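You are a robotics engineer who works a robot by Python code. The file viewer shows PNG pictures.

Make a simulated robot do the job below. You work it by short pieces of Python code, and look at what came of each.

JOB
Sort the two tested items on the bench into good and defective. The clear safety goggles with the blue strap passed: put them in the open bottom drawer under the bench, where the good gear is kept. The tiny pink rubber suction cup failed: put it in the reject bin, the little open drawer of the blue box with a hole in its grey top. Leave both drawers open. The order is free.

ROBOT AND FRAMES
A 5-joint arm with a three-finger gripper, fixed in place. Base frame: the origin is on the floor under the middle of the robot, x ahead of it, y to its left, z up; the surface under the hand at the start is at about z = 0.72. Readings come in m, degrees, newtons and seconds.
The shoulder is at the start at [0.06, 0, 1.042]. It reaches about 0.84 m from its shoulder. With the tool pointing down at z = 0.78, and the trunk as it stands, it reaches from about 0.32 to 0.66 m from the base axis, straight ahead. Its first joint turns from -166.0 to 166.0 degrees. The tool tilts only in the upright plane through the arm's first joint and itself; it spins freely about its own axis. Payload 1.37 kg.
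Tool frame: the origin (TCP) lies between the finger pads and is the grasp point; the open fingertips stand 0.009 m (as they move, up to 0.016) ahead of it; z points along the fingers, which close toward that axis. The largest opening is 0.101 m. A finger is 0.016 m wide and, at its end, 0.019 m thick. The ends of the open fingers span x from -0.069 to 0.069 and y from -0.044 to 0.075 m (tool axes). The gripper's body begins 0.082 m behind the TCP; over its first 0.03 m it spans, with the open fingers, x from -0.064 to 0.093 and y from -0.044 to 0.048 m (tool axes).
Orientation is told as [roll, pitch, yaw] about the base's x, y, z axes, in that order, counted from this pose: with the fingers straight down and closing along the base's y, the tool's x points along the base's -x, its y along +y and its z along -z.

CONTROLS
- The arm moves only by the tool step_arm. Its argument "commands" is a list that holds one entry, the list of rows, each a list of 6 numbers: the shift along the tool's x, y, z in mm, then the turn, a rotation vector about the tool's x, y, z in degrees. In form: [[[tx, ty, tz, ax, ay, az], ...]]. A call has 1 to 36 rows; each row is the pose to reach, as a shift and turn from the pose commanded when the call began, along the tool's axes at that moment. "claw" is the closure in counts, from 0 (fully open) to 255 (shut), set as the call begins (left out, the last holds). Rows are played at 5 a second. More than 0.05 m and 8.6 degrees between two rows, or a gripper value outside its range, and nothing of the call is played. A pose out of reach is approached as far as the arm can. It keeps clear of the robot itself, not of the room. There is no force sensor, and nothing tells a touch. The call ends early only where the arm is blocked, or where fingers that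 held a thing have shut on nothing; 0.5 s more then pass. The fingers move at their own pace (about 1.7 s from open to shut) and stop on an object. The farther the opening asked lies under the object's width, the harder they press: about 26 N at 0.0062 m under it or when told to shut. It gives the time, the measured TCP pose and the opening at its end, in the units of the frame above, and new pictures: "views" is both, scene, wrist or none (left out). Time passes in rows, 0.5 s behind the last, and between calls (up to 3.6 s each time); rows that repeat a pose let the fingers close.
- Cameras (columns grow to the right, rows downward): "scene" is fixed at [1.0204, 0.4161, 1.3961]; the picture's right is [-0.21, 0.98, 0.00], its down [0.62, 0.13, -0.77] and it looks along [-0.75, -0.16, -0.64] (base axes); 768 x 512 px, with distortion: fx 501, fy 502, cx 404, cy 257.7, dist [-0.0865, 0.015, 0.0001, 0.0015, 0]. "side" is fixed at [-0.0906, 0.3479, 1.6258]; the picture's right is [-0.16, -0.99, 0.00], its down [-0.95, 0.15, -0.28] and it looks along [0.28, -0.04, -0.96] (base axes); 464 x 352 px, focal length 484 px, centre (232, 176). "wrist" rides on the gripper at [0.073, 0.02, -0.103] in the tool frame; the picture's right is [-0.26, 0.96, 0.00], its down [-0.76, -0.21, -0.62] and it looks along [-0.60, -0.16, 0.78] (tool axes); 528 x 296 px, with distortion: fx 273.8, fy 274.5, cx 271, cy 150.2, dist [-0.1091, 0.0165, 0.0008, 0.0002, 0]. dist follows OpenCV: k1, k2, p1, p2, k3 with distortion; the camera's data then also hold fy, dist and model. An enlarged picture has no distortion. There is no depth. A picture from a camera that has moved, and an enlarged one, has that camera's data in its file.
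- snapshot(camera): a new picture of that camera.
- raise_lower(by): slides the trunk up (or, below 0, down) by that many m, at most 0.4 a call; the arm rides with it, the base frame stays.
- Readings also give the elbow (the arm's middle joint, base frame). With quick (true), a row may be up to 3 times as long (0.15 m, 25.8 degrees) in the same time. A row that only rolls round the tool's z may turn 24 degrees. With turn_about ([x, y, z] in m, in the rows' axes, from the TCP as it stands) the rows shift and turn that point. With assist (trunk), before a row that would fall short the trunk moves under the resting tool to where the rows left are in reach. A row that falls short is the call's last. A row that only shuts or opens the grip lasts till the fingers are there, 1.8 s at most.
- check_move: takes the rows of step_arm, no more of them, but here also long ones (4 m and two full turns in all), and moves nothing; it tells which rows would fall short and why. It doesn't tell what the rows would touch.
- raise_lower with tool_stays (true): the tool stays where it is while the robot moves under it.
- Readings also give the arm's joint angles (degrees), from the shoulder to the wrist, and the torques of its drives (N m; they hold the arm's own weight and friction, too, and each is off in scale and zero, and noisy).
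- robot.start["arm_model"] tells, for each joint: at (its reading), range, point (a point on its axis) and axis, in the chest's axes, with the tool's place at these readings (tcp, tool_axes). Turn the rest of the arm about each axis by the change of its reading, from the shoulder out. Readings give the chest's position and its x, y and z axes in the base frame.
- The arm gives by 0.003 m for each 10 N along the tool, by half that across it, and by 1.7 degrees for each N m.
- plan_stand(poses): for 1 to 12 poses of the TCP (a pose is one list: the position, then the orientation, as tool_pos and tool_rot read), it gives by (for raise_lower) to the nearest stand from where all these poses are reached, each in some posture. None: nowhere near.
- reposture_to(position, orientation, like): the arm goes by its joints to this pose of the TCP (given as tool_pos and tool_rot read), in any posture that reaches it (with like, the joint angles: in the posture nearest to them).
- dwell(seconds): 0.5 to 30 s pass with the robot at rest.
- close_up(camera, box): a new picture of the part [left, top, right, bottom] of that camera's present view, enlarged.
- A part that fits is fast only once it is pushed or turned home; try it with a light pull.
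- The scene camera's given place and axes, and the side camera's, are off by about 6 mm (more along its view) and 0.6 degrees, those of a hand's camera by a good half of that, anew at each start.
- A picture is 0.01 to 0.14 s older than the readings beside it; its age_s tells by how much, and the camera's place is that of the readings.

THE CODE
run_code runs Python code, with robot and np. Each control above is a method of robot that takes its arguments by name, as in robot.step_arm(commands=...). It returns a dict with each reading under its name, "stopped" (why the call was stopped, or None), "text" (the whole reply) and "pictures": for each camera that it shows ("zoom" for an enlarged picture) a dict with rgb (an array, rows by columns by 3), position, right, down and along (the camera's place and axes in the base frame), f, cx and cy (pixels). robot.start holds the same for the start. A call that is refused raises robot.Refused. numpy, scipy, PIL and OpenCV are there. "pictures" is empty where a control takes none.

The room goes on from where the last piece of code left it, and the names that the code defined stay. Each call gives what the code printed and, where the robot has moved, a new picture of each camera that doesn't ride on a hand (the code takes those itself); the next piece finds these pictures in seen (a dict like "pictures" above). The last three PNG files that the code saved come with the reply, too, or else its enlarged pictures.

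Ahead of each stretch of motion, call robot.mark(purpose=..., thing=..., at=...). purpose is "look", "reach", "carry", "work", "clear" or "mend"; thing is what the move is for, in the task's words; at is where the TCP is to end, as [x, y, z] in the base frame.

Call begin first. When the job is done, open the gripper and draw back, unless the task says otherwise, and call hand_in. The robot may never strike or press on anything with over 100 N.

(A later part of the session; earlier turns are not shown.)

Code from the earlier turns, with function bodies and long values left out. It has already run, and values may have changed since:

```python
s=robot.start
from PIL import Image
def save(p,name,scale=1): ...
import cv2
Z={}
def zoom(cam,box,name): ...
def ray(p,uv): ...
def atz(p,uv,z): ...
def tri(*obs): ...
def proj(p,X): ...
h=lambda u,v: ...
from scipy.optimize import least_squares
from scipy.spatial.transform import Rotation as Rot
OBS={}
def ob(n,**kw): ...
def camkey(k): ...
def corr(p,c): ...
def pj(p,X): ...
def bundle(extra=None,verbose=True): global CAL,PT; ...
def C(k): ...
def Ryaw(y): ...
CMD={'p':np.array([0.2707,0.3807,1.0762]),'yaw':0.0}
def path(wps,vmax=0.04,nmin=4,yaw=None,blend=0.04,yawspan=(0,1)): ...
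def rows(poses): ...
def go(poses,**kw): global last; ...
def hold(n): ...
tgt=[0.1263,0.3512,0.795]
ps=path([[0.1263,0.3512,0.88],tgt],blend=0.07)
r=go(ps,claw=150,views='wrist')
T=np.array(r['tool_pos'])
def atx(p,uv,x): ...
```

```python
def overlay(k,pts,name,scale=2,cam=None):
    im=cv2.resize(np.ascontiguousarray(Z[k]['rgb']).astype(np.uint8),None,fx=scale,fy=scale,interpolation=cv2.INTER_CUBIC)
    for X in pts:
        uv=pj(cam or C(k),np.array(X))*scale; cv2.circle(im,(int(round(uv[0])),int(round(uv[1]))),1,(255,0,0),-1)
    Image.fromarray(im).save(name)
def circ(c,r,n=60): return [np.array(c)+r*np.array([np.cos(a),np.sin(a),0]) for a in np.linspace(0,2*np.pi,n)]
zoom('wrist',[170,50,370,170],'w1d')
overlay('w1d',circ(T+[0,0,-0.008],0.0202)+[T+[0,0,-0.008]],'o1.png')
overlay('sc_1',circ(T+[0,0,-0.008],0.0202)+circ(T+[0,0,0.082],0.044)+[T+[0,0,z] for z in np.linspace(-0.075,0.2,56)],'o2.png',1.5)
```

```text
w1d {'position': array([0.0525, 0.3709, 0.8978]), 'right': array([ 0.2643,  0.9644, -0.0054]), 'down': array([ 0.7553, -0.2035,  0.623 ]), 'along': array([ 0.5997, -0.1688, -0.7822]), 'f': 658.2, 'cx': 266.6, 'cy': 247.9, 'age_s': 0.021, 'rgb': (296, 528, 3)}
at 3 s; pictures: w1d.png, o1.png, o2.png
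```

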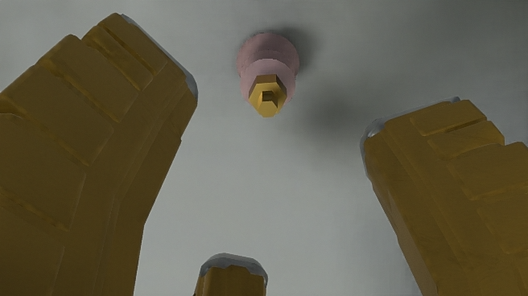

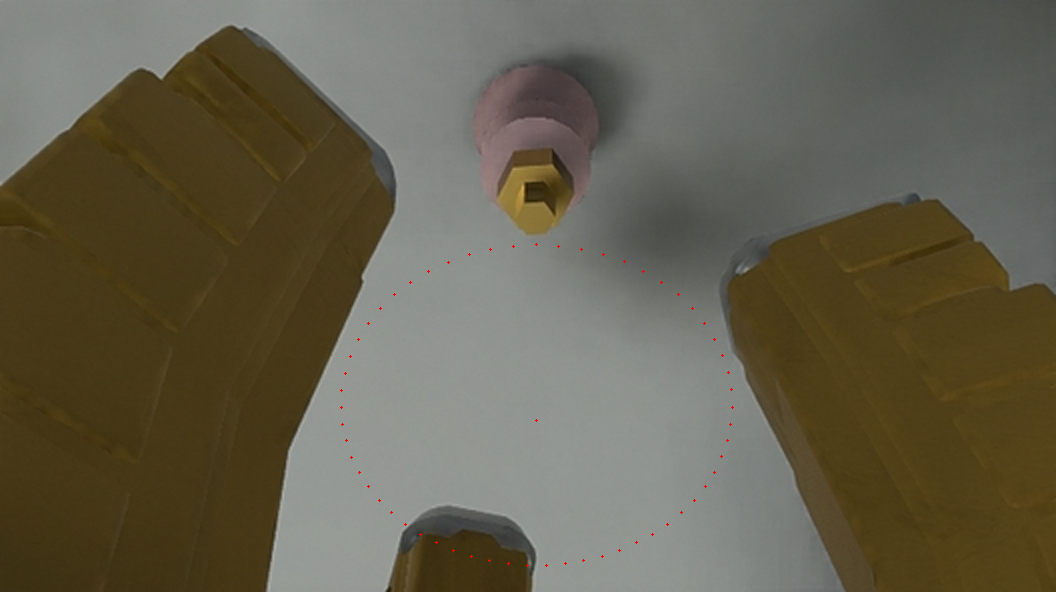

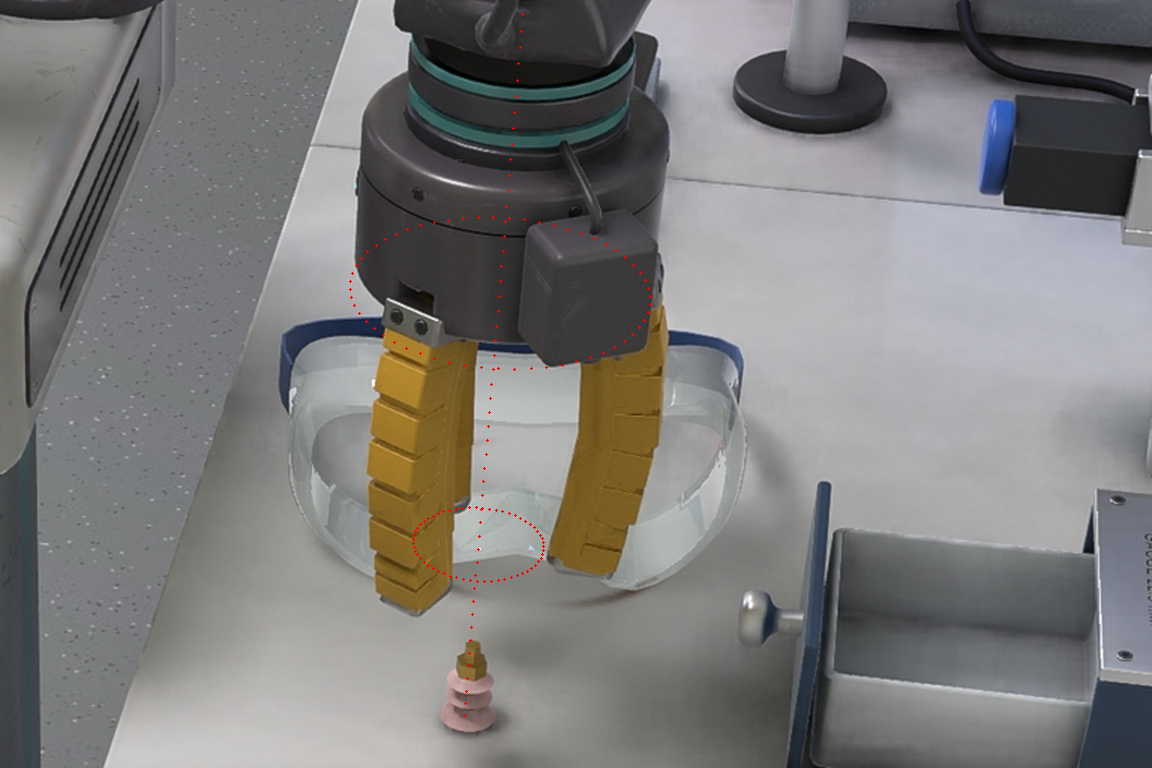

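```python
def Tpose(rd): return np.array(rd['tool_pos']),Rot.from_euler('xyz',rd['tool_rot'],degrees=True).as_matrix()
POSE={'sc_h':Tpose(s),'si_h':Tpose(s)}
for k in ['sc_1','sc_2','w1d']: POSE[k]=Tpose(r)
# (image, finger angle, group, side sign, uv, sigma mm)
G=[('sc_h',330,0,-1,(234,245),.4),('sc_h',330,0,1,(252,250),.4),('si_h',210,0,-1,h(573,171),.4),('si_h',210,0,1,h(619,139),.4),
   ('sc_2',330,0,-1,(235,37),.4),('sc_2',330,0,1,(261,48),.4),
   ('w1d',90,1,1,h(915,196),.7),('w1d',210,1,-1,h(245,30),.7),('sc_2',90,1,-1,(460,313),.7),('sc_2',330,1,-1,(218,336),.7),('sc_2',330,1,1,(255,351),.7),
   ('sc_h',90,2,-1,(463,452),.8),('sc_h',330,2,-1,(168,484),.8),('sc_h',330,2,1,(193,493),.8),('si_h',210,2,-1,h(738,610),.8),('si_h',210,2,1,h(800,570),.8)]
def bundle(verbose=True):
    global CAL,PT,GP
    names=[n for n in OBS if len(OBS[n])>1]
    X0=[tri(*[(Z[k],uv) for k,uv in OBS[n].items()])[0] for n in names]
    def res(x,det=False):
        c=x[:18].reshape(3,6);gp=x[18:27].reshape(3,3);P=dict(zip(names,x[27:].reshape(-1,3)))
        cams={k:corr(Z[k],c[camkey(k)]) for k in {k for n in names for k in OBS[n]}|set(POSE)}
        r=[];D=[]
        for n in names:
            for k,uv in OBS[n].items():
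                e=(pj(cams[k],P[n])-uv); sg=max(1.0,cams[k]['f']*0.0003)
                r+=list(e/sg); D.append((n,k,e))
        for k,a,g,sg,uv,sm in G:
            a=np.radians(a);t,R=POSE[k]
            X=t+R@(gp[g,0]*np.array([np.cos(a),np.sin(a),0])+sg*gp[g,1]*np.array([-np.sin(a),np.cos(a),0])+[0,0,gp[g,2]])
            e=(pj(cams[k],X)-uv)/cams[k]['f']*((X-cams[k]['position'])@cams[k]['along'])*1000
            r+=list(e/sm);D.append(('G%d'%g,k,e))
        for i,m in enumerate([1,1,0.55]):
            r+=list(c[i,:3]/(np.array([0.004,0.004,0.007])*m))+list(c[i,3:]/np.radians(0.4*m))
        r+=[(P['s1'][2]-P[a][2])/0.0003 for a in ['s2','s3','s4']]
        r+=[(P['cupbase'][2]-0.7205)/0.006]
        return D if det else np.array(r)
    sol=least_squares(res,np.r_[np.zeros(18),[.045,.004,.085,.04,.007,-.014,.072,.007,0],np.ravel(X0)],x_scale=0.005)
    CAL=sol.x[:18].reshape(3,6);GP=sol.x[18:27].reshape(3,3);PT=dict(zip(names,sol.x[27:].reshape(-1,3)))
    cov=np.linalg.inv(sol.jac.T@sol.jac); sd=np.sqrt(np.diag(cov))[27:].reshape(-1,3)
    print('cost',sol.cost); print(CAL[:,:3],np.degrees(CAL[:,3:])); print(GP)
    for n,s_ in zip(names,sd):
        if n[0]!='k': print(n,PT[n],s_)
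    print([(n,k,e.round(1)) for n,k,e in res(sol.x,True) if np.abs(e).max()>1.2])
bundle()
```

```text
cost 26.166196765958755
[[ 0.0008  0.0078  0.0017]
 [ 0.0003 -0.004   0.0035]
 [ 0.0019  0.0035  0.0011]] [[ 1.0177  0.1799  0.2064]
 [ 0.23    0.2812 -0.1449]
 [-0.0215 -0.1734 -0.0023]]
[[ 0.046   0.0044  0.0897]
 [ 0.0411  0.0068 -0.0131]
 [ 0.0786  0.0066 -0.0022]]
cuptop [0.1285 0.3508 0.7488] [0.0005 0.0003 0.0022]
cupbase [0.1286 0.3509 0.7207] [0.0005 0.0003 0.0022]
s1 [0.0565 0.545  0.7828] [0.0008 0.0005 0.0023]
s2 [0.1421 0.5453 0.7827] [0.0008 0.0005 0.0023]
s3 [0.1419 0.6307 0.7828] [0.0009 0.0006 0.0023]
s4 [0.056  0.6305 0.7829] [0.0009 0.0006 0.0023]
mouseT [0.3729 0.4387 0.7558] [0.0008 0.0007 0.0022]
mband [0.3209 0.3397 0.7279] [0.0007 0.0006 0.0022]
mend [0.3078 0.2568 0.7263] [0.0008 0.0006 0.0023]
y1 [0.209  0.4078 0.7333] [0.0006 0.0004 0.0023]
y2 [0.2517 0.4119 0.7333] [0.0006 0.0005 0.0022]
b1 [0.2067 0.4506 0.7353] [0.0006 0.0004 0.0022]
b2 [0.2487 0.4517 0.7357] [0.0006 0.0005 0.0023]
T [0.7257 0.2847 0.7376] [0.0014 0.0014 0.0026]
lcd1 [0.6425 0.2683 0.7371] [0.0013 0.0013 0.0025]
lcd2 [0.7002 0.2951 0.7372] [0.0014 0.0014 0.0025]
dfloor [ 0.6626 -0.0897  0.0919] [0.0085 0.0066 0.0171]
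panel [0.1457 0.4545 0.7737] [0.0006 0.0004 0.0022]
[('cupbase', 'sc_c', array([-1.4,  0. ])), ('mend', 'si_m', array([ 1.4, -0.3])), ('mend', 'w_a', array([ 1.7, -0.5]))]
at 3 s; pictures: none, as the robot has not moved
```

```python
tgt=[0.1275,0.3516,0.7385]
robot.mark(purpose='reach',thing='pink rubber suction cup',at=[0.1285,0.3509,0.7395])
r=go(path([tgt],vmax=0.018))
zoom('wrist',[170,50,370,170],'w2'); save(Z['w2'],'w2.png',2)
zoom('scene',[420,200,498,252],'sc_3')
```

```text
time_s: 4.9
tool_pos: [0.1279, 0.3514, 0.7404]
tool_rot: [-0.3, 0.0, 0.1]
grip_width: 0.0404
joint angles: [-78.9, 50.4, 0.0, 121.0, 0.0, 8.7, 78.9]
joint torques: [-0.47, -15.34, 0.53, -1.26, 0.07, -0.11, 0.03]
elbow: [0.1156, 0.2828, 1.2305]
joints allow a turn about the tool's z of: [90.0, -250.0]
trunk travel left (down, up): [-0.441, 0.149]
chest position: [-0.0014, 0.0021, 1.0412]
chest axes: [[1.0, 0.0, 0.0009], [0.0, 1.0, -0.0019], [-0.0009, 0.0019, 1.0]]
cmd {'p': array([0.1275, 0.3516, 0.7385]), 'yaw': np.float64(0.0)} stopped None
w2 {'position': array([0.0548, 0.3714, 0.841 ]), 'right': array([ 0.2659,  0.964 , -0.0044]), 'down': array([ 0.756 , -0.2058,  0.6215]), 'along': array([ 0.5982, -0.1686, -0.7834]), 'f': 658.2, 'cx': 266.6, 'cy': 247.9, 'age_s': 0.024, 'rgb': (296, 528, 3)}
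sc_3 {'position': array([1.0204, 0.4161, 1.3961]), 'right': array([-0.2097,  0.9778,  0.    ]), 'down': array([ 0.6242,  0.1339, -0.7697]), 'along': array([-0.7526, -0.1614, -0.6384]), 'f': 4915.5, 'cx': -157.3, 'cy': 567.6, 'age_s': 0.11, 'rgb': (512, 768, 3)}
at 5 s; pictures: scene, side, w2.png, sc_3.png
```

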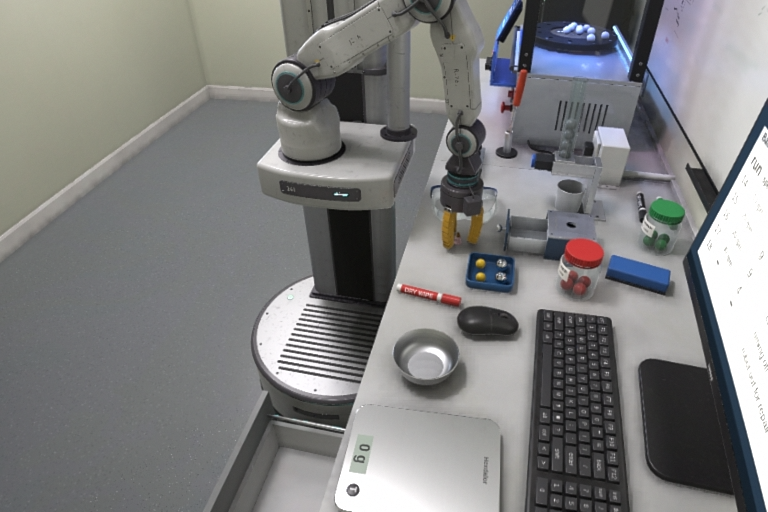

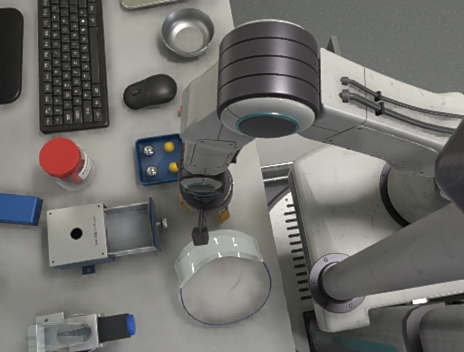

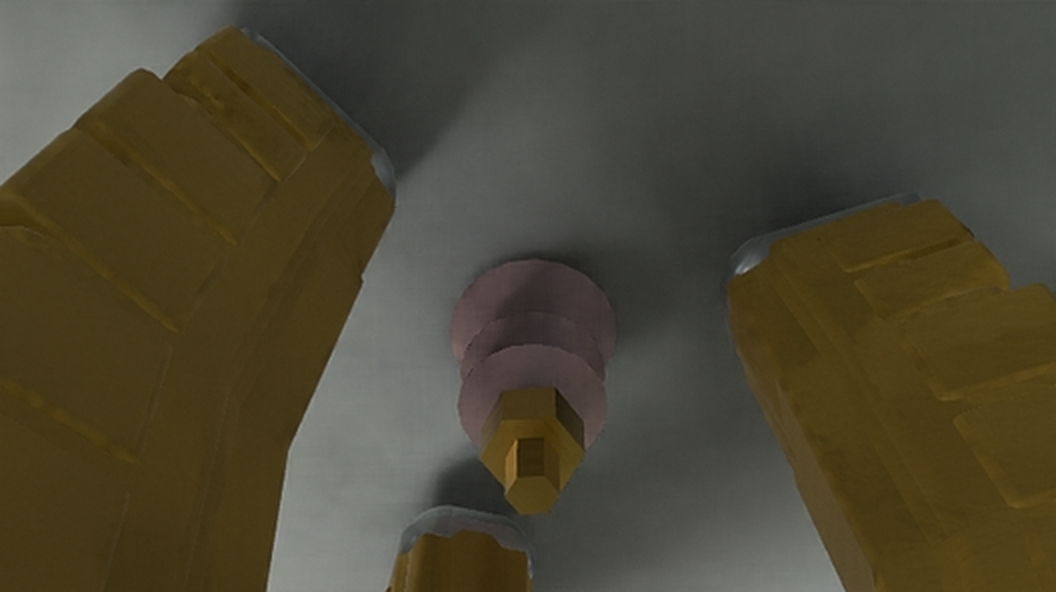

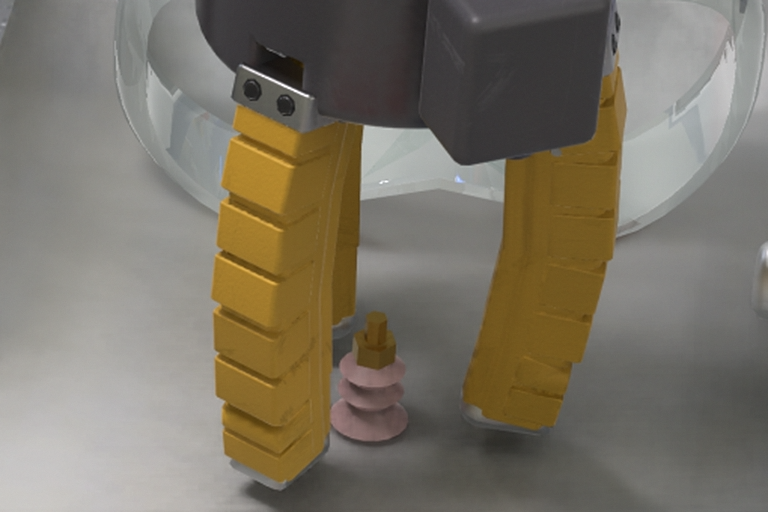

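```python
robot.mark(purpose='reach',thing='pink rubber suction cup',at=[0.1282,0.3511,0.7362])
p0=CMD['p'].copy()
ps=[(p0+np.array([0.0002,-0.0002,-0.0037])*a,0.0) for a in [0.25,0.6,0.9,1,1]]
r=go(ps,claw=238)
zoom('wrist',[170,50,370,170],'w3'); save(Z['w3'],'w3.png',2)
zoom('scene',[420,200,498,252],'sc_4')
```

```text
time_s: 6.9
tool_pos: [0.1287, 0.3504, 0.7401]
tool_rot: [-0.1, -0.1, 0.0]
grip_width: 0.0097
joint angles: [-78.9, 50.7, 0.0, 121.0, 0.0, 8.4, 78.9]
joint torques: [0.38, -12.3, 0.41, -1.33, 0.13, -0.28, 0.0]
elbow: [0.1166, 0.2782, 1.2289]
joints allow a turn about the tool's z of: [90.0, -250.0]
trunk travel left (down, up): [-0.441, 0.149]
chest position: [-0.0007, 0.0022, 1.0413]
chest axes: [[1.0, 0.0001, 0.0012], [-0.0001, 1.0, -0.0015], [-0.0012, 0.0015, 1.0]]
cmd {'p': array([0.1277, 0.3514, 0.7348]), 'yaw': 0.0} stopped None
w3 {'position': array([0.0547, 0.3725, 0.84  ]), 'right': array([ 0.2654,  0.9642, -0.0023]), 'down': array([ 0.7553, -0.2064,  0.6221]), 'along': array([ 0.5992, -0.1668, -0.783 ]), 'f': 658.2, 'cx': 266.6, 'cy': 247.9, 'age_s': 0.048, 'rgb': (296, 528, 3)}
sc_4 {'position': array([1.0204, 0.4161, 1.3961]), 'right': array([-0.2097,  0.9778,  0.    ]), 'down': array([ 0.6242,  0.1339, -0.7697]), 'along': array([-0.7526, -0.1614, -0.6384]), 'f': 4915.5, 'cx': -157.3, 'cy': 567.6, 'age_s': 0.1, 'rgb': (512, 768, 3)}
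at 7 s; pictures: scene, side, w3.png, sc_4.png
```

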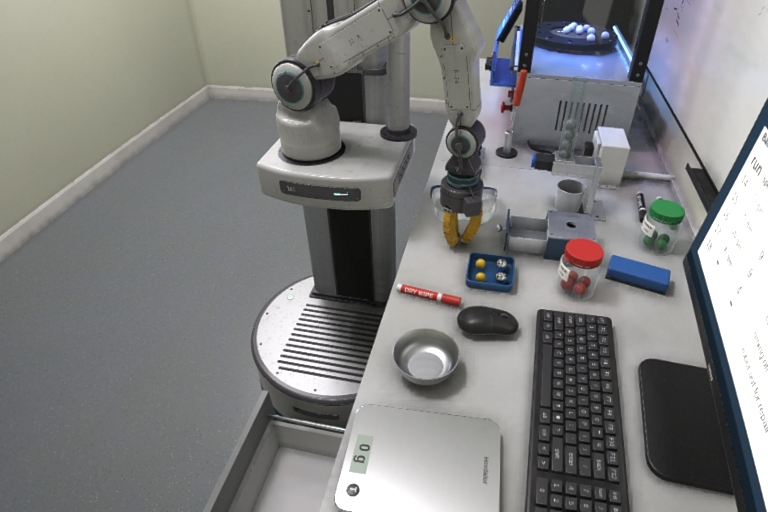

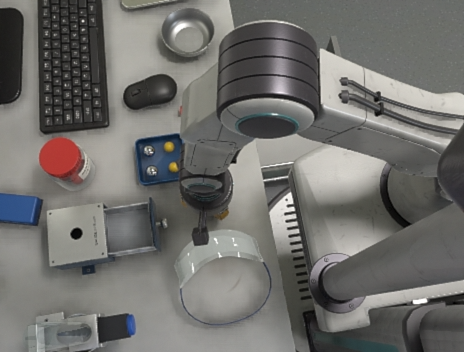

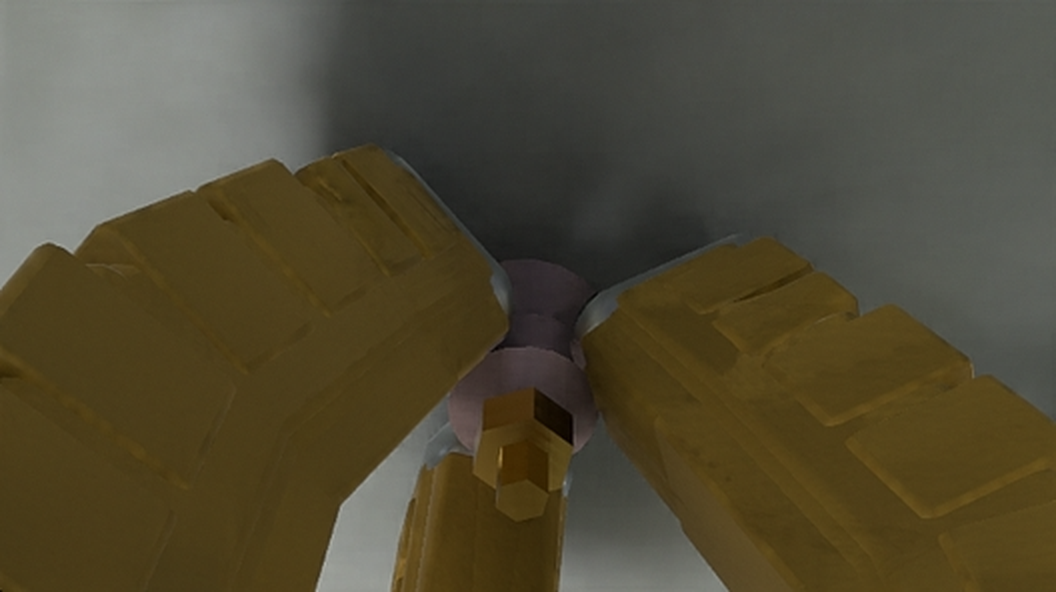

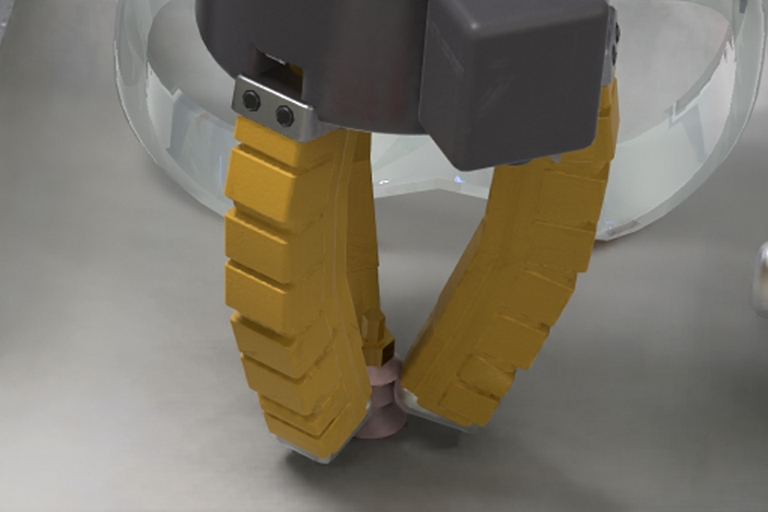

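```python
ob('cuptop',w2=(531,494));ob('cupbase',w2=(533.5,329))
bundle()
T=np.array([0.1283,0.3510,0.739])
prof=[]
for uv in [(397,398),(420,416),(474,431),(497,403),(515,370),(548,330),(572,290),(589,268),(600,205),(612,140)]:
    q=(atx(C('sc_4'),uv,T[0]+0.007)-T)*1000; print(uv,q); prof.append(q[1:])
B={}
for n,a,b in [('pf',(151,94),(768,450)),('pn',(140,245),(731,120)),('in',(158,266),(712,157)),('if',(167,139),(747,438)),('tn',(402,261),(414,153)),('tf',(399,99),(447,513))]:
    B[n]=tri((C('sc_b'),a),(C('si_b'),h(*b)))[0];print(n,B[n])
for z in [0.725,0.728,0.731]:
    print('reject floor',atz(C('sc_b'),(163,210),z),atz(C('sc_b'),(390,235),z),atz(C('si_b'),h(712,190),z),atz(C('si_b'),h(445,236),z))
```

```text
cost 37.44119733375601
[[ 0.0012  0.0082  0.0004]
 [ 0.0012 -0.0028  0.003 ]
 [ 0.0011  0.0035  0.0008]] [[ 1.0302  0.1628  0.112 ]
 [ 0.3454  0.2032 -0.1618]
 [-0.1413  0.0074  0.0295]]
[[ 0.0461  0.0044  0.09  ]
 [ 0.0411  0.0067 -0.0129]
 [ 0.0787  0.0066 -0.0019]]
cuptop [0.1291 0.3511 0.7495] [0.0005 0.0003 0.0022]
cupbase [0.1291 0.3512 0.7213] [0.0005 0.0003 0.0022]
s1 [0.0567 0.5452 0.7837] [0.0008 0.0005 0.0023]
s2 [0.1424 0.5456 0.7835] [0.0007 0.0005 0.0023]
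s3 [0.1421 0.6309 0.7836] [0.0009 0.0006 0.0023]
s4 [0.0562 0.6307 0.7838] [0.0009 0.0006 0.0023]
mouseT [0.3736 0.4392 0.7565] [0.0008 0.0006 0.0022]
mband [0.3217 0.34   0.7284] [0.0007 0.0006 0.0022]
mend [0.3087 0.2572 0.7268] [0.0007 0.0006 0.0023]
y1 [0.2096 0.4082 0.734 ] [0.0006 0.0004 0.0022]
y2 [0.2523 0.4122 0.7339] [0.0006 0.0005 0.0022]
b1 [0.2072 0.4509 0.7358] [0.0006 0.0004 0.0022]
b2 [0.2493 0.4521 0.7363] [0.0006 0.0005 0.0022]
T [0.727  0.2858 0.7388] [0.0013 0.0014 0.0025]
lcd1 [0.6437 0.2693 0.7381] [0.0013 0.0012 0.0025]
lcd2 [0.7015 0.2961 0.7383] [0.0013 0.0013 0.0025]
dfloor [ 0.6698 -0.0914  0.0832] [0.0085 0.0067 0.0173]
panel [0.1459 0.4546 0.7741] [0.0006 0.0004 0.0022]
[('cuptop', 'w1a', array([2.2, 1. ])), ('cuptop', 'w2', array([-1.7, -1. ])), ('cupbase', 'w1a', array([1.9, 1.2])), ('cupbase', 'w2', array([-1.4, -0.4])), ('mband', 'w_a', array([ 0.2, -1.3])), ('mend', 'si_m', array([ 1.3, -0.5])), ('mend', 'w_a', array([ 1.5, -0.7])), ('b1', 'w1b', array([0.8, 1.3]))]
(397, 398) [ 7.      6.6849 -6.8297]
(420, 416) [  7.      12.1552 -11.0153]
(474, 431) [  7.      24.4552 -13.3073]
(497, 403) [ 7.     28.8992 -4.7992]
(515, 370) [ 7.     32.0854  4.807 ]
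(548, 330) [ 7.     38.3197 16.6609]
(572, 290) [ 7.     42.5264 28.0493]
(589, 268) [ 7.     45.6267 34.3614]
(600, 205) [ 7.     46.4066 51.0239]
(612, 140) [ 7.     47.3316 67.8932]
pf [0.0546 0.4544 0.776 ]
pn [0.146  0.4548 0.7743]
in [0.1397 0.4623 0.7622]
if [0.0611 0.4618 0.762 ]
tn [0.1482 0.539  0.782 ]
tf [0.0504 0.5388 0.7826]
reject floor [0.0516 0.4649 0.725 ] [0.0505 0.5462 0.725 ] [0.1398 0.4687 0.725 ] [0.1384 0.5454 0.725 ]
reject floor [0.056  0.4647 0.728 ] [0.0549 0.5456 0.728 ] [0.139  0.4683 0.728 ] [0.1377 0.5447 0.728 ]
reject floor [0.0604 0.4645 0.731 ] [0.0593 0.545  0.731 ] [0.1383 0.4679 0.731 ] [0.1369 0.544  0.731 ]
at 7 s; pictures: none, as the robot has not moved
```

```python
robot.mark(purpose='carry',thing='pink rubber suction cup',at=[0.1004,0.4907,0.757])
p0=CMD['p'].copy()
ps=path([[p0[0],p0[1],0.818],[0.0998,0.4908,0.818],[0.0998,0.4908,0.788]],vmax=0.03,blend=[0.05,0.022])
print(len(ps))
r=go(ps,views='wrist')
Z['w4']=r['pictures']['wrist'];save(Z['w4'],'w4.png',2)
zoom('scene',[470,170,605,260],'sc_5')
```

```text
11
time_s: 9.4
tool_pos: [0.1005, 0.4894, 0.7895]
tool_rot: [-0.2, -0.1, 0.0]
grip_width: 0.0081
joint angles: [-85.3, 55.0, 0.0, 85.9, 0.0, 39.1, 85.3]
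joint torques: [-0.64, -18.62, 0.62, -4.13, 0.12, -0.11, 0.02]
elbow: [0.0848, 0.298, 1.2057]
joints allow a turn about the tool's z of: [80.0, -250.0]
trunk travel left (down, up): [-0.441, 0.149]
chest position: [-0.0019, 0.0026, 1.0415]
chest axes: [[1.0, 0.0, 0.001], [0.0, 1.0, -0.0022], [-0.001, 0.0022, 1.0]]
cmd {'p': array([0.0998, 0.4908, 0.788 ]), 'yaw': np.float64(0.0)} stopped None
sc_5 {'position': array([1.0204, 0.4161, 1.3961]), 'right': array([-0.2097,  0.9778,  0.    ]), 'down': array([ 0.6242,  0.1339, -0.7697]), 'along': array([-0.7526, -0.1614, -0.6384]), 'f': 2789.2, 'cx': -367.7, 'cy': 496.9, 'age_s': 0.055, 'rgb': (512, 768, 3)}
at 9 s; pictures: scene, side, w4.png, sc_5.png
```

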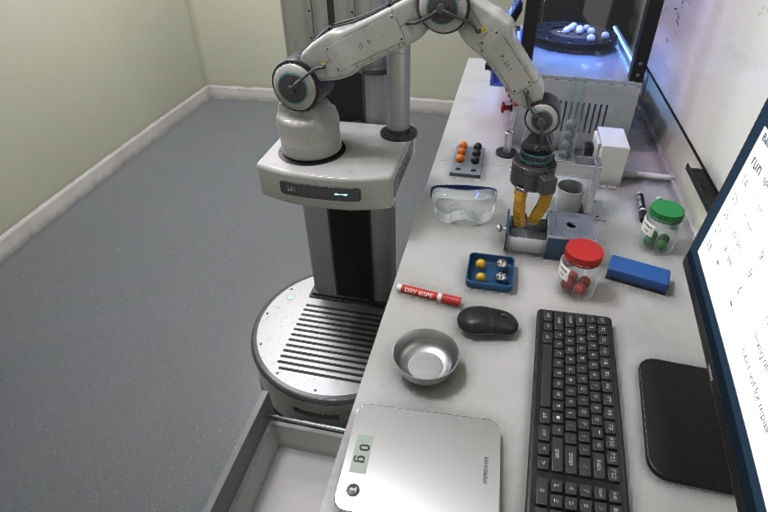

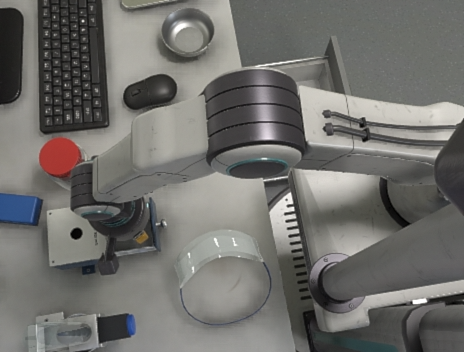

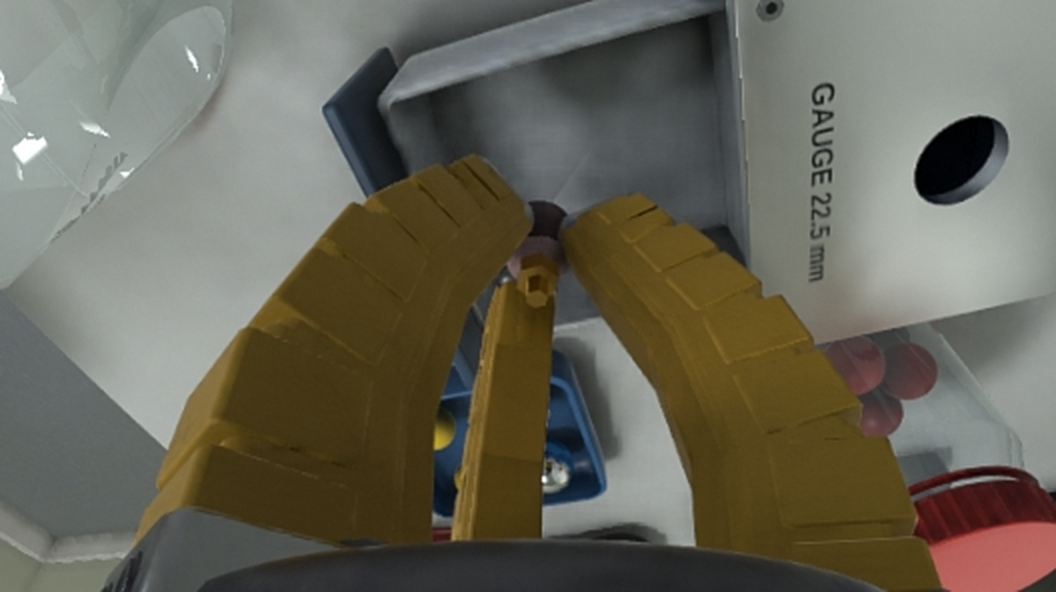

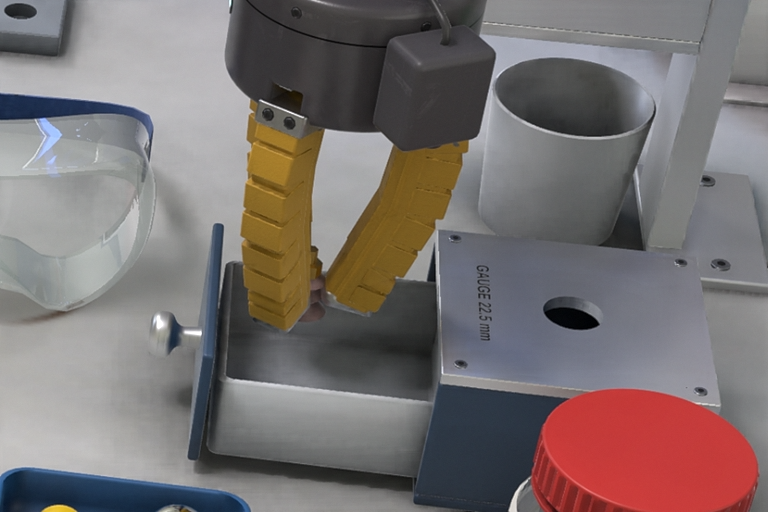

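```python
cw=C('w4')
for n,X in list(B.items())+[('s1',PT['s1'])]: print(n,proj(cw,X)*2)
print('s1',atz(cw,h(769,8),0.7837),'top edge',atz(cw,h(738,40),0.7825),atz(cw,h(749,260),0.7825))
print('rim in corner',atz(cw,h(387,105),0.762),'rim near',atz(cw,h(556,326),0.762),atz(cw,h(600,316),0.762),'rim far',atz(cw,h(700,15),0.762))
print('panel',atz(cw,h(326,108),0.7745))
```

```text
pf [[321.7807 110.9449]]
pn [[466.9001 383.2903]]
in [[485.9652 338.5697]]
if [[379.5523 107.0717]]
tn [[744.9506 353.9216]]
tf [[716.6554 -19.1764]]
s1 [[755.4956   9.0982]]
s1 [0.0571 0.5477 0.7837] top edge [0.062  0.5418 0.7825] [0.1149 0.5411 0.7825]
rim in corner [0.0611 0.4638 0.762 ] rim near [0.1406 0.4855 0.762 ] [0.1403 0.4998 0.762 ] rim far [0.0606 0.5394 0.762 ]
panel [0.0546 0.4549 0.7745]
at 9 s; pictures: none, as the robot has not moved
```

```python
robot.mark(purpose='carry',thing='pink rubber suction cup',at=[0.1005,0.492,0.755])
r=go(path([[0.1000,0.4928,0.7540]],vmax=0.014))
robot.mark(purpose='clear',thing='pink rubber suction cup',at=[0.1005,0.492,0.755])
r=go(hold(1),claw=203,views='wrist')
Z['w5']=r['pictures']['wrist'];save(Z['w5'],'w5.png',2)
zoom('scene',[470,180,605,270],'sc_6')
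```

```text
time_s: 10.7
tool_pos: [0.1001, 0.4913, 0.7548]
tool_rot: [-0.1, -0.1, 0.0]
grip_width: 0.0081
joint angles: [-85.3, 59.5, 0.0, 84.6, 0.0, 35.9, 85.3]
joint torques: [-1.12, -19.03, 0.39, -3.98, 0.13, -0.13, 0.05]
elbow: [0.0871, 0.3093, 1.1841]
joints allow a turn about the tool's z of: [80.0, -250.0]
trunk travel left (down, up): [-0.441, 0.149]
chest position: [-0.0019, 0.0026, 1.0415]
chest axes: [[1.0, 0.0, 0.001], [0.0, 1.0, -0.0022], [-0.001, 0.0022, 1.0]]
cmd {'p': array([0.1   , 0.4928, 0.754 ]), 'yaw': np.float64(0.0)} stopped None
time_s: 11.5
tool_pos: [0.0991, 0.4917, 0.7552]
tool_rot: [-0.2, -0.1, 0.0]
grip_width: 0.0197
joint angles: [-85.2, 59.4, 0.0, 84.5, 0.0, 36.1, 85.2]
joint torques: [-0.35, -18.42, 0.56, -4.17, 0.13, -0.05, 0.02]
elbow: [0.0851, 0.3077, 1.183]
joints allow a turn about the tool's z of: [80.0, -250.0]
trunk travel left (down, up): [-0.441, 0.149]
chest position: [-0.0019, 0.0026, 1.0415]
chest axes: [[1.0, 0.0, 0.001], [0.0, 1.0, -0.0022], [-0.001, 0.0022, 1.0]]
cmd {'p': array([0.1   , 0.4928, 0.754 ]), 'yaw': np.float64(0.0)} stopped None
sc_6 {'position': array([1.0204, 0.4161, 1.3961]), 'right': array([-0.2097,  0.9778,  0.    ]), 'down': array([ 0.6242,  0.1339, -0.7697]), 'along': array([-0.7526, -0.1614, -0.6384]), 'f': 2791.0, 'cx': -367.9, 'cy': 440.6, 'age_s': 0.078, 'rgb': (512, 768, 3)}
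at 12 s; pictures: scene, side, w5.png, sc_6.png
```

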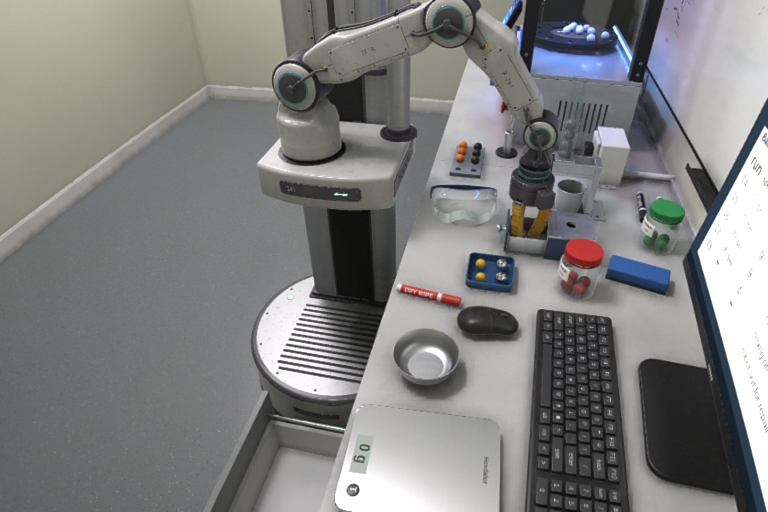

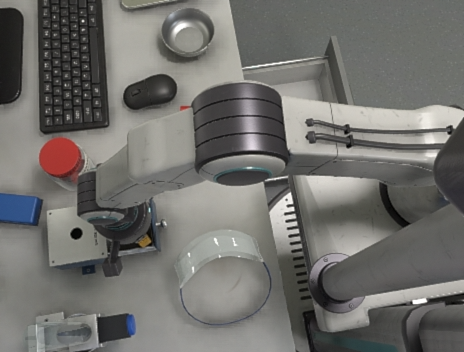

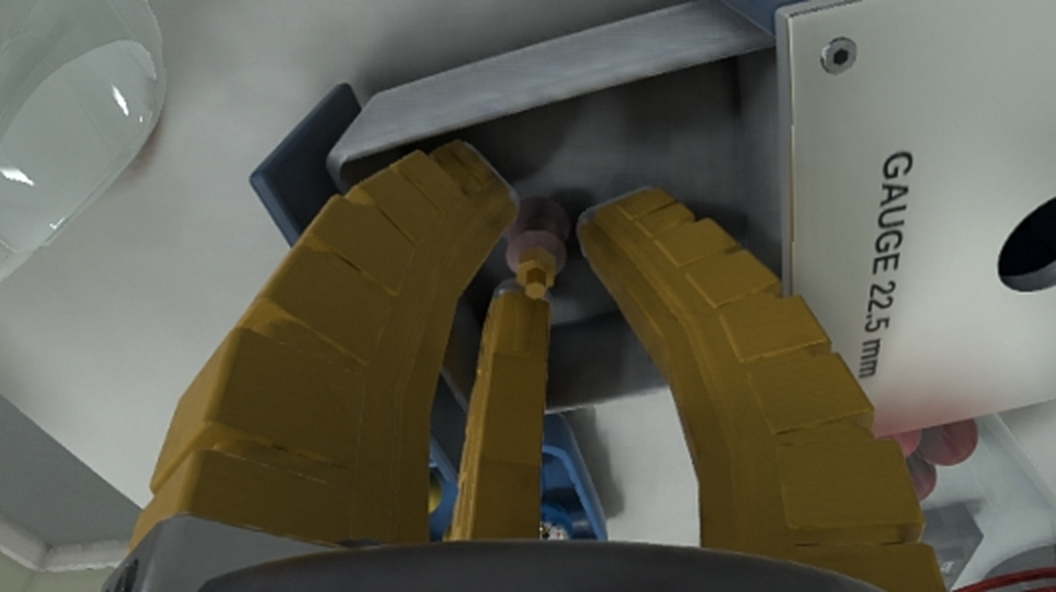

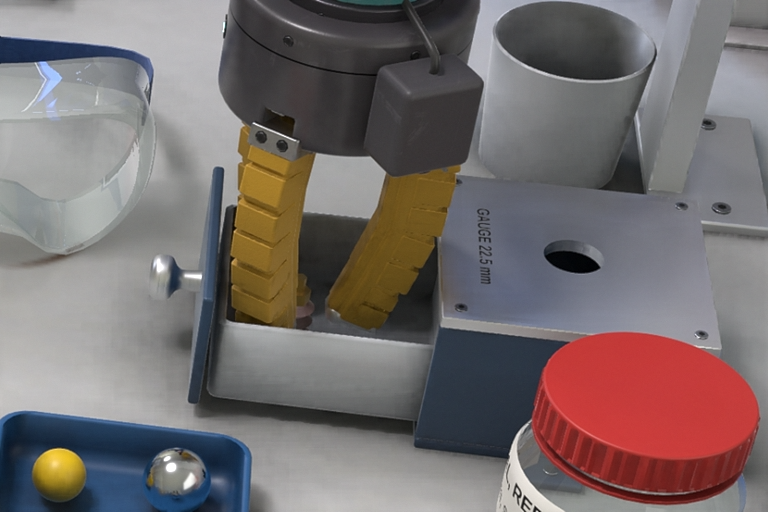

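```python
zoom('wrist',[220,85,320,160],'w5a'); save(Z['w5a'],'w5a.png',2)
print('feet',atz(C('sc_g2'),(220,435),0.722),atz(C('sc_g2'),(548,445),0.722))
for z in [0.75,0.76]:
  a,b,c,d=atz(C('si_g2'),h(56,388),z),atz(C('si_g2'),h(745,170),z),atz(C('si_g2'),h(108,577),z),atz(C('si_g2'),h(803,354),z)
  print(z,(a+b)/2,(c+d)/2,np.degrees(np.arctan2((b-a)[0],(a-b)[1])),np.degrees(np.arctan2((d-c)[0],(c-d)[1])))
g0=(a+b)/2; ang=np.radians(8.5); gu=np.array([np.cos(ang),np.sin(ang),0]); gv=np.array([-gu[1],gu[0],0])
def onsym(p,uv):
    o,d=ray(p,uv); return o+d*((g0-o)@gv)/(d@gv)
# points of the symmetry plane in both pictures
for u_,z in [(0.03,0.785),(0.03,0.795),(0.035,0.79),(0.035,0.80),(-0.008,0.785),(-0.008,0.795),(0.035,0.74),(-0.005,0.74)]:
    X=g0+gu*u_;X[2]=z; print(u_,z,pj(C('sc_g2'),X),pj(C('si_g2'),X)*2)
```

```text
w5a {'position': array([0.0272, 0.5127, 0.8581]), 'right': array([ 0.2642,  0.9645, -0.0028]), 'down': array([ 0.7558, -0.2053,  0.6217]), 'along': array([ 0.5991, -0.1663, -0.7832]), 'f': 1073.1, 'cx': 268.1, 'cy': 257.5, 'age_s': 0.026, 'rgb': (296, 528, 3)}
feet [0.061 0.318 0.722] [0.0487 0.3969 0.722 ]
0.75 [0.0322 0.3528 0.75  ] [-0.0083  0.3472  0.75  ] 8.461094075469736 8.447532621249733
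0.76 [0.0308 0.3527 0.76  ] [-0.0093  0.3472  0.76  ] 8.461094075469735 8.447532621249737
0.03 0.785 [400.2142 232.7908] [357.3425 123.3142]
0.03 0.795 [403.5272 196.4314] [355.4513 114.9775]
0.035 0.79 [402.6622 226.0782] [349.3604  96.2319]
0.035 0.8 [406.0099 189.4514] [347.3694  87.5488]
-0.008 0.785 [394.3982 148.3154] [411.3154 299.1322]
-0.008 0.795 [397.5941 112.4349] [410.0275 292.7335]
0.035 0.74 [386.4696 403.2387] [358.6715 136.8406]
-0.005 0.74 [380.8445 311.7532] [412.66   312.8231]
at 12 s; pictures: w5a.png
```

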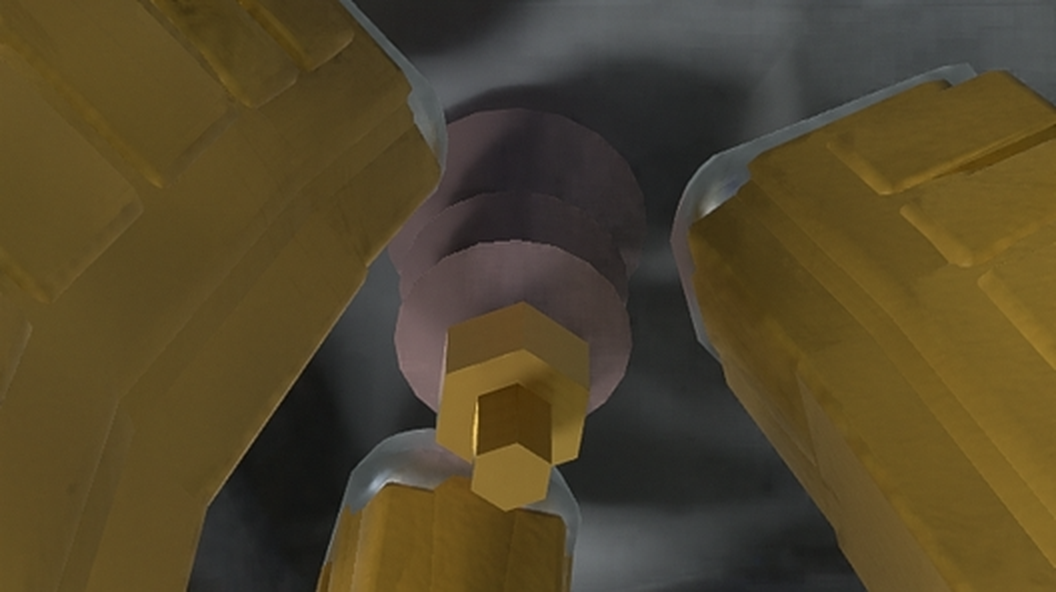

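```python
robot.mark(purpose='clear',thing='pink rubber suction cup',at=[0.1,0.492,0.815])
r=go(path([[0.1000,0.4928,0.815]],vmax=0.025))
gp=g0+0.022*gu
tgt=[gp[0]-0.0005,gp[1]+0.0005,0.771]
robot.mark(purpose='reach',thing='clear safety goggles',at=[float(v) for v in tgt])
ps=path([[0.092,0.47,0.85],[tgt[0],tgt[1],0.85],tgt],vmax=0.026,yaw=-21.5,blend=[0.03,0.035],yawspan=(0,0.7))
print(len(ps),robot.check_move(commands=[rows(ps)])['text'])
r=go(ps,claw=35,views='wrist')
Z['w6']=r['pictures']['wrist'];save(Z['w6'],'w6.png',2)
zoom('scene',[405,160,525,240],'sc_7')
zoom('side',[90,190,180,260],'si_7')
```

```text
time_s: 12.8
tool_pos: [0.1011, 0.4919, 0.8152]
tool_rot: [-0.1, -0.1, 0.0]
grip_width: 0.0197
joint angles: [-85.3, 52.0, 0.0, 85.4, 0.0, 42.6, 85.3]
joint torques: [-0.72, -17.52, 0.68, -4.34, 0.15, 0.06, 0.07]
elbow: [0.0818, 0.2871, 1.2207]
joints allow a turn about the tool's z of: [80.0, -250.0]
trunk travel left (down, up): [-0.441, 0.149]
chest position: [-0.0019, 0.0025, 1.0415]
chest axes: [[1.0, 0.0, 0.001], [0.0, 1.0, -0.0022], [-0.001, 0.0022, 1.0]]
cmd {'p': array([0.1   , 0.4928, 0.815 ]), 'yaw': np.float64(0.0)} stopped None
12 every row is in reach
time_s: 15.6
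tool_pos: [0.0512, 0.3545, 0.7734]
tool_rot: [0.0, -0.1, -21.4]
grip_width: 0.0856
joint angles: [-91.1, 44.6, 0.0, 123.1, 0.0, 12.2, 112.6]
joint torques: [-0.1, -13.59, 0.41, -1.98, 0.12, -0.13, -0.03]
elbow: [0.0552, 0.2642, 1.258]
joints allow a turn about the tool's z of: [60.0, -280.0]
trunk travel left (down, up): [-0.441, 0.149]
chest position: [-0.0021, 0.0022, 1.0415]
chest axes: [[1.0, 0.0, 0.0011], [0.0, 1.0, -0.0019], [-0.0011, 0.0019, 1.0]]
cmd {'p': array([0.0521, 0.3565, 0.771 ]), 'yaw': np.float64(-21.5)} stopped None
sc_7 {'position': array([1.0204, 0.4161, 1.3961]), 'right': array([-0.2097,  0.9778,  0.    ]), 'down': array([ 0.6242,  0.1339, -0.7697]), 'along': array([-0.7526, -0.1614, -0.6384]), 'f': 3183.4, 'cx': -6.4, 'cy': 624.2, 'age_s': 0.109, 'rgb': (512, 768, 3)}
si_7 {'position': array([-0.0906,  0.3479,  1.6258]), 'right': array([-0.1602, -0.9871,  0.    ]), 'down': array([-0.9474,  0.1537, -0.2806]), 'along': array([ 0.277 , -0.0449, -0.9598]), 'f': 2431.6, 'cx': 719.8, 'cy': -70.4, 'age_s': 0.087, 'rgb': (352, 464, 3)}
at 16 s; pictures: scene, side, w6.png, sc_7.png, si_7.png
```

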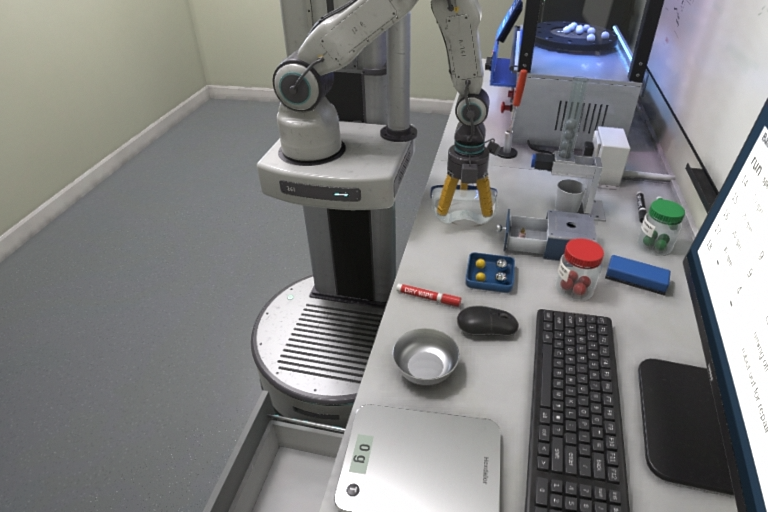

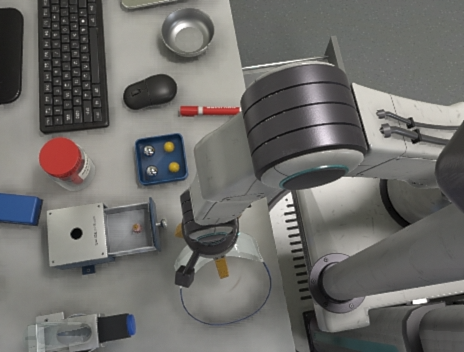

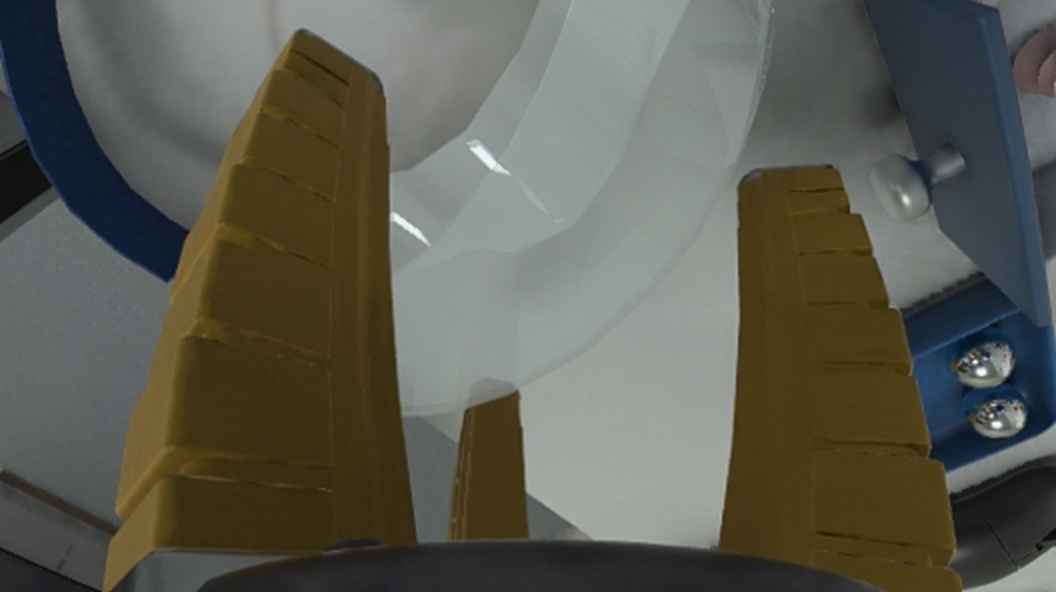

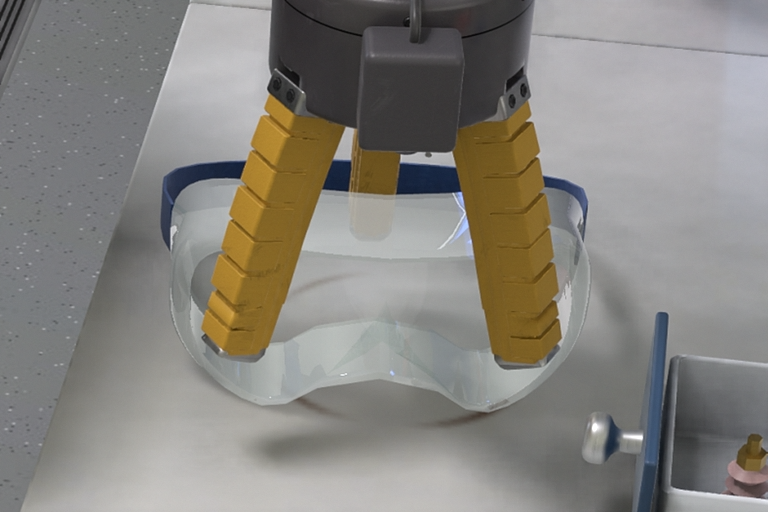

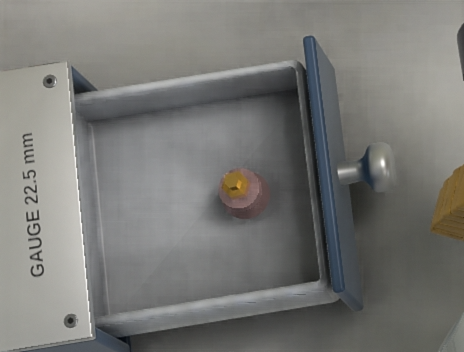

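```python
robot.mark(purpose='reach',thing='clear safety goggles',at=[0.052,0.356,0.772])
r=go(hold(1),claw=155,views='wrist')
Z['w7']=r['pictures']['wrist'];save(Z['w7'],'w7.png',2)
zoom('scene',[405,160,525,240],'sc_8')
zoom('side',[150,200,300,340],'si_8')
```

```text
time_s: 16.7
tool_pos: [0.0515, 0.3546, 0.7736]
tool_rot: [-0.2, 0.0, -21.5]
grip_width: 0.0475
joint angles: [-91.1, 44.6, 0.0, 122.8, 0.0, 12.7, 112.6]
joint torques: [-0.42, -13.59, 0.38, -2.16, 0.12, -0.11, 0.01]
elbow: [0.0552, 0.2642, 1.258]
joints allow a turn about the tool's z of: [60.0, -280.0]
trunk travel left (down, up): [-0.441, 0.149]
chest position: [-0.0021, 0.0022, 1.0416]
chest axes: [[1.0, 0.0, 0.0011], [0.0, 1.0, -0.0018], [-0.0011, 0.0018, 1.0]]
cmd {'p': array([0.0521, 0.3565, 0.771 ]), 'yaw': np.float64(-21.5)} stopped None
sc_8 {'position': array([1.0204, 0.4161, 1.3961]), 'right': array([-0.2097,  0.9778,  0.    ]), 'down': array([ 0.6242,  0.1339, -0.7697]), 'along': array([-0.7526, -0.1614, -0.6384]), 'f': 3183.4, 'cx': -6.4, 'cy': 624.2, 'age_s': 0.054, 'rgb': (512, 768, 3)}
si_8 {'position': array([-0.0906,  0.3479,  1.6258]), 'right': array([-0.1602, -0.9871,  0.    ]), 'down': array([-0.9474,  0.1537, -0.2806]), 'along': array([ 0.277 , -0.0449, -0.9598]), 'f': 1215.8, 'cx': 249.6, 'cy': -60.3, 'age_s': 0.098, 'rgb': (352, 464, 3)}
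at 17 s; pictures: scene, side, w7.png, sc_8.png, si_8.png
```

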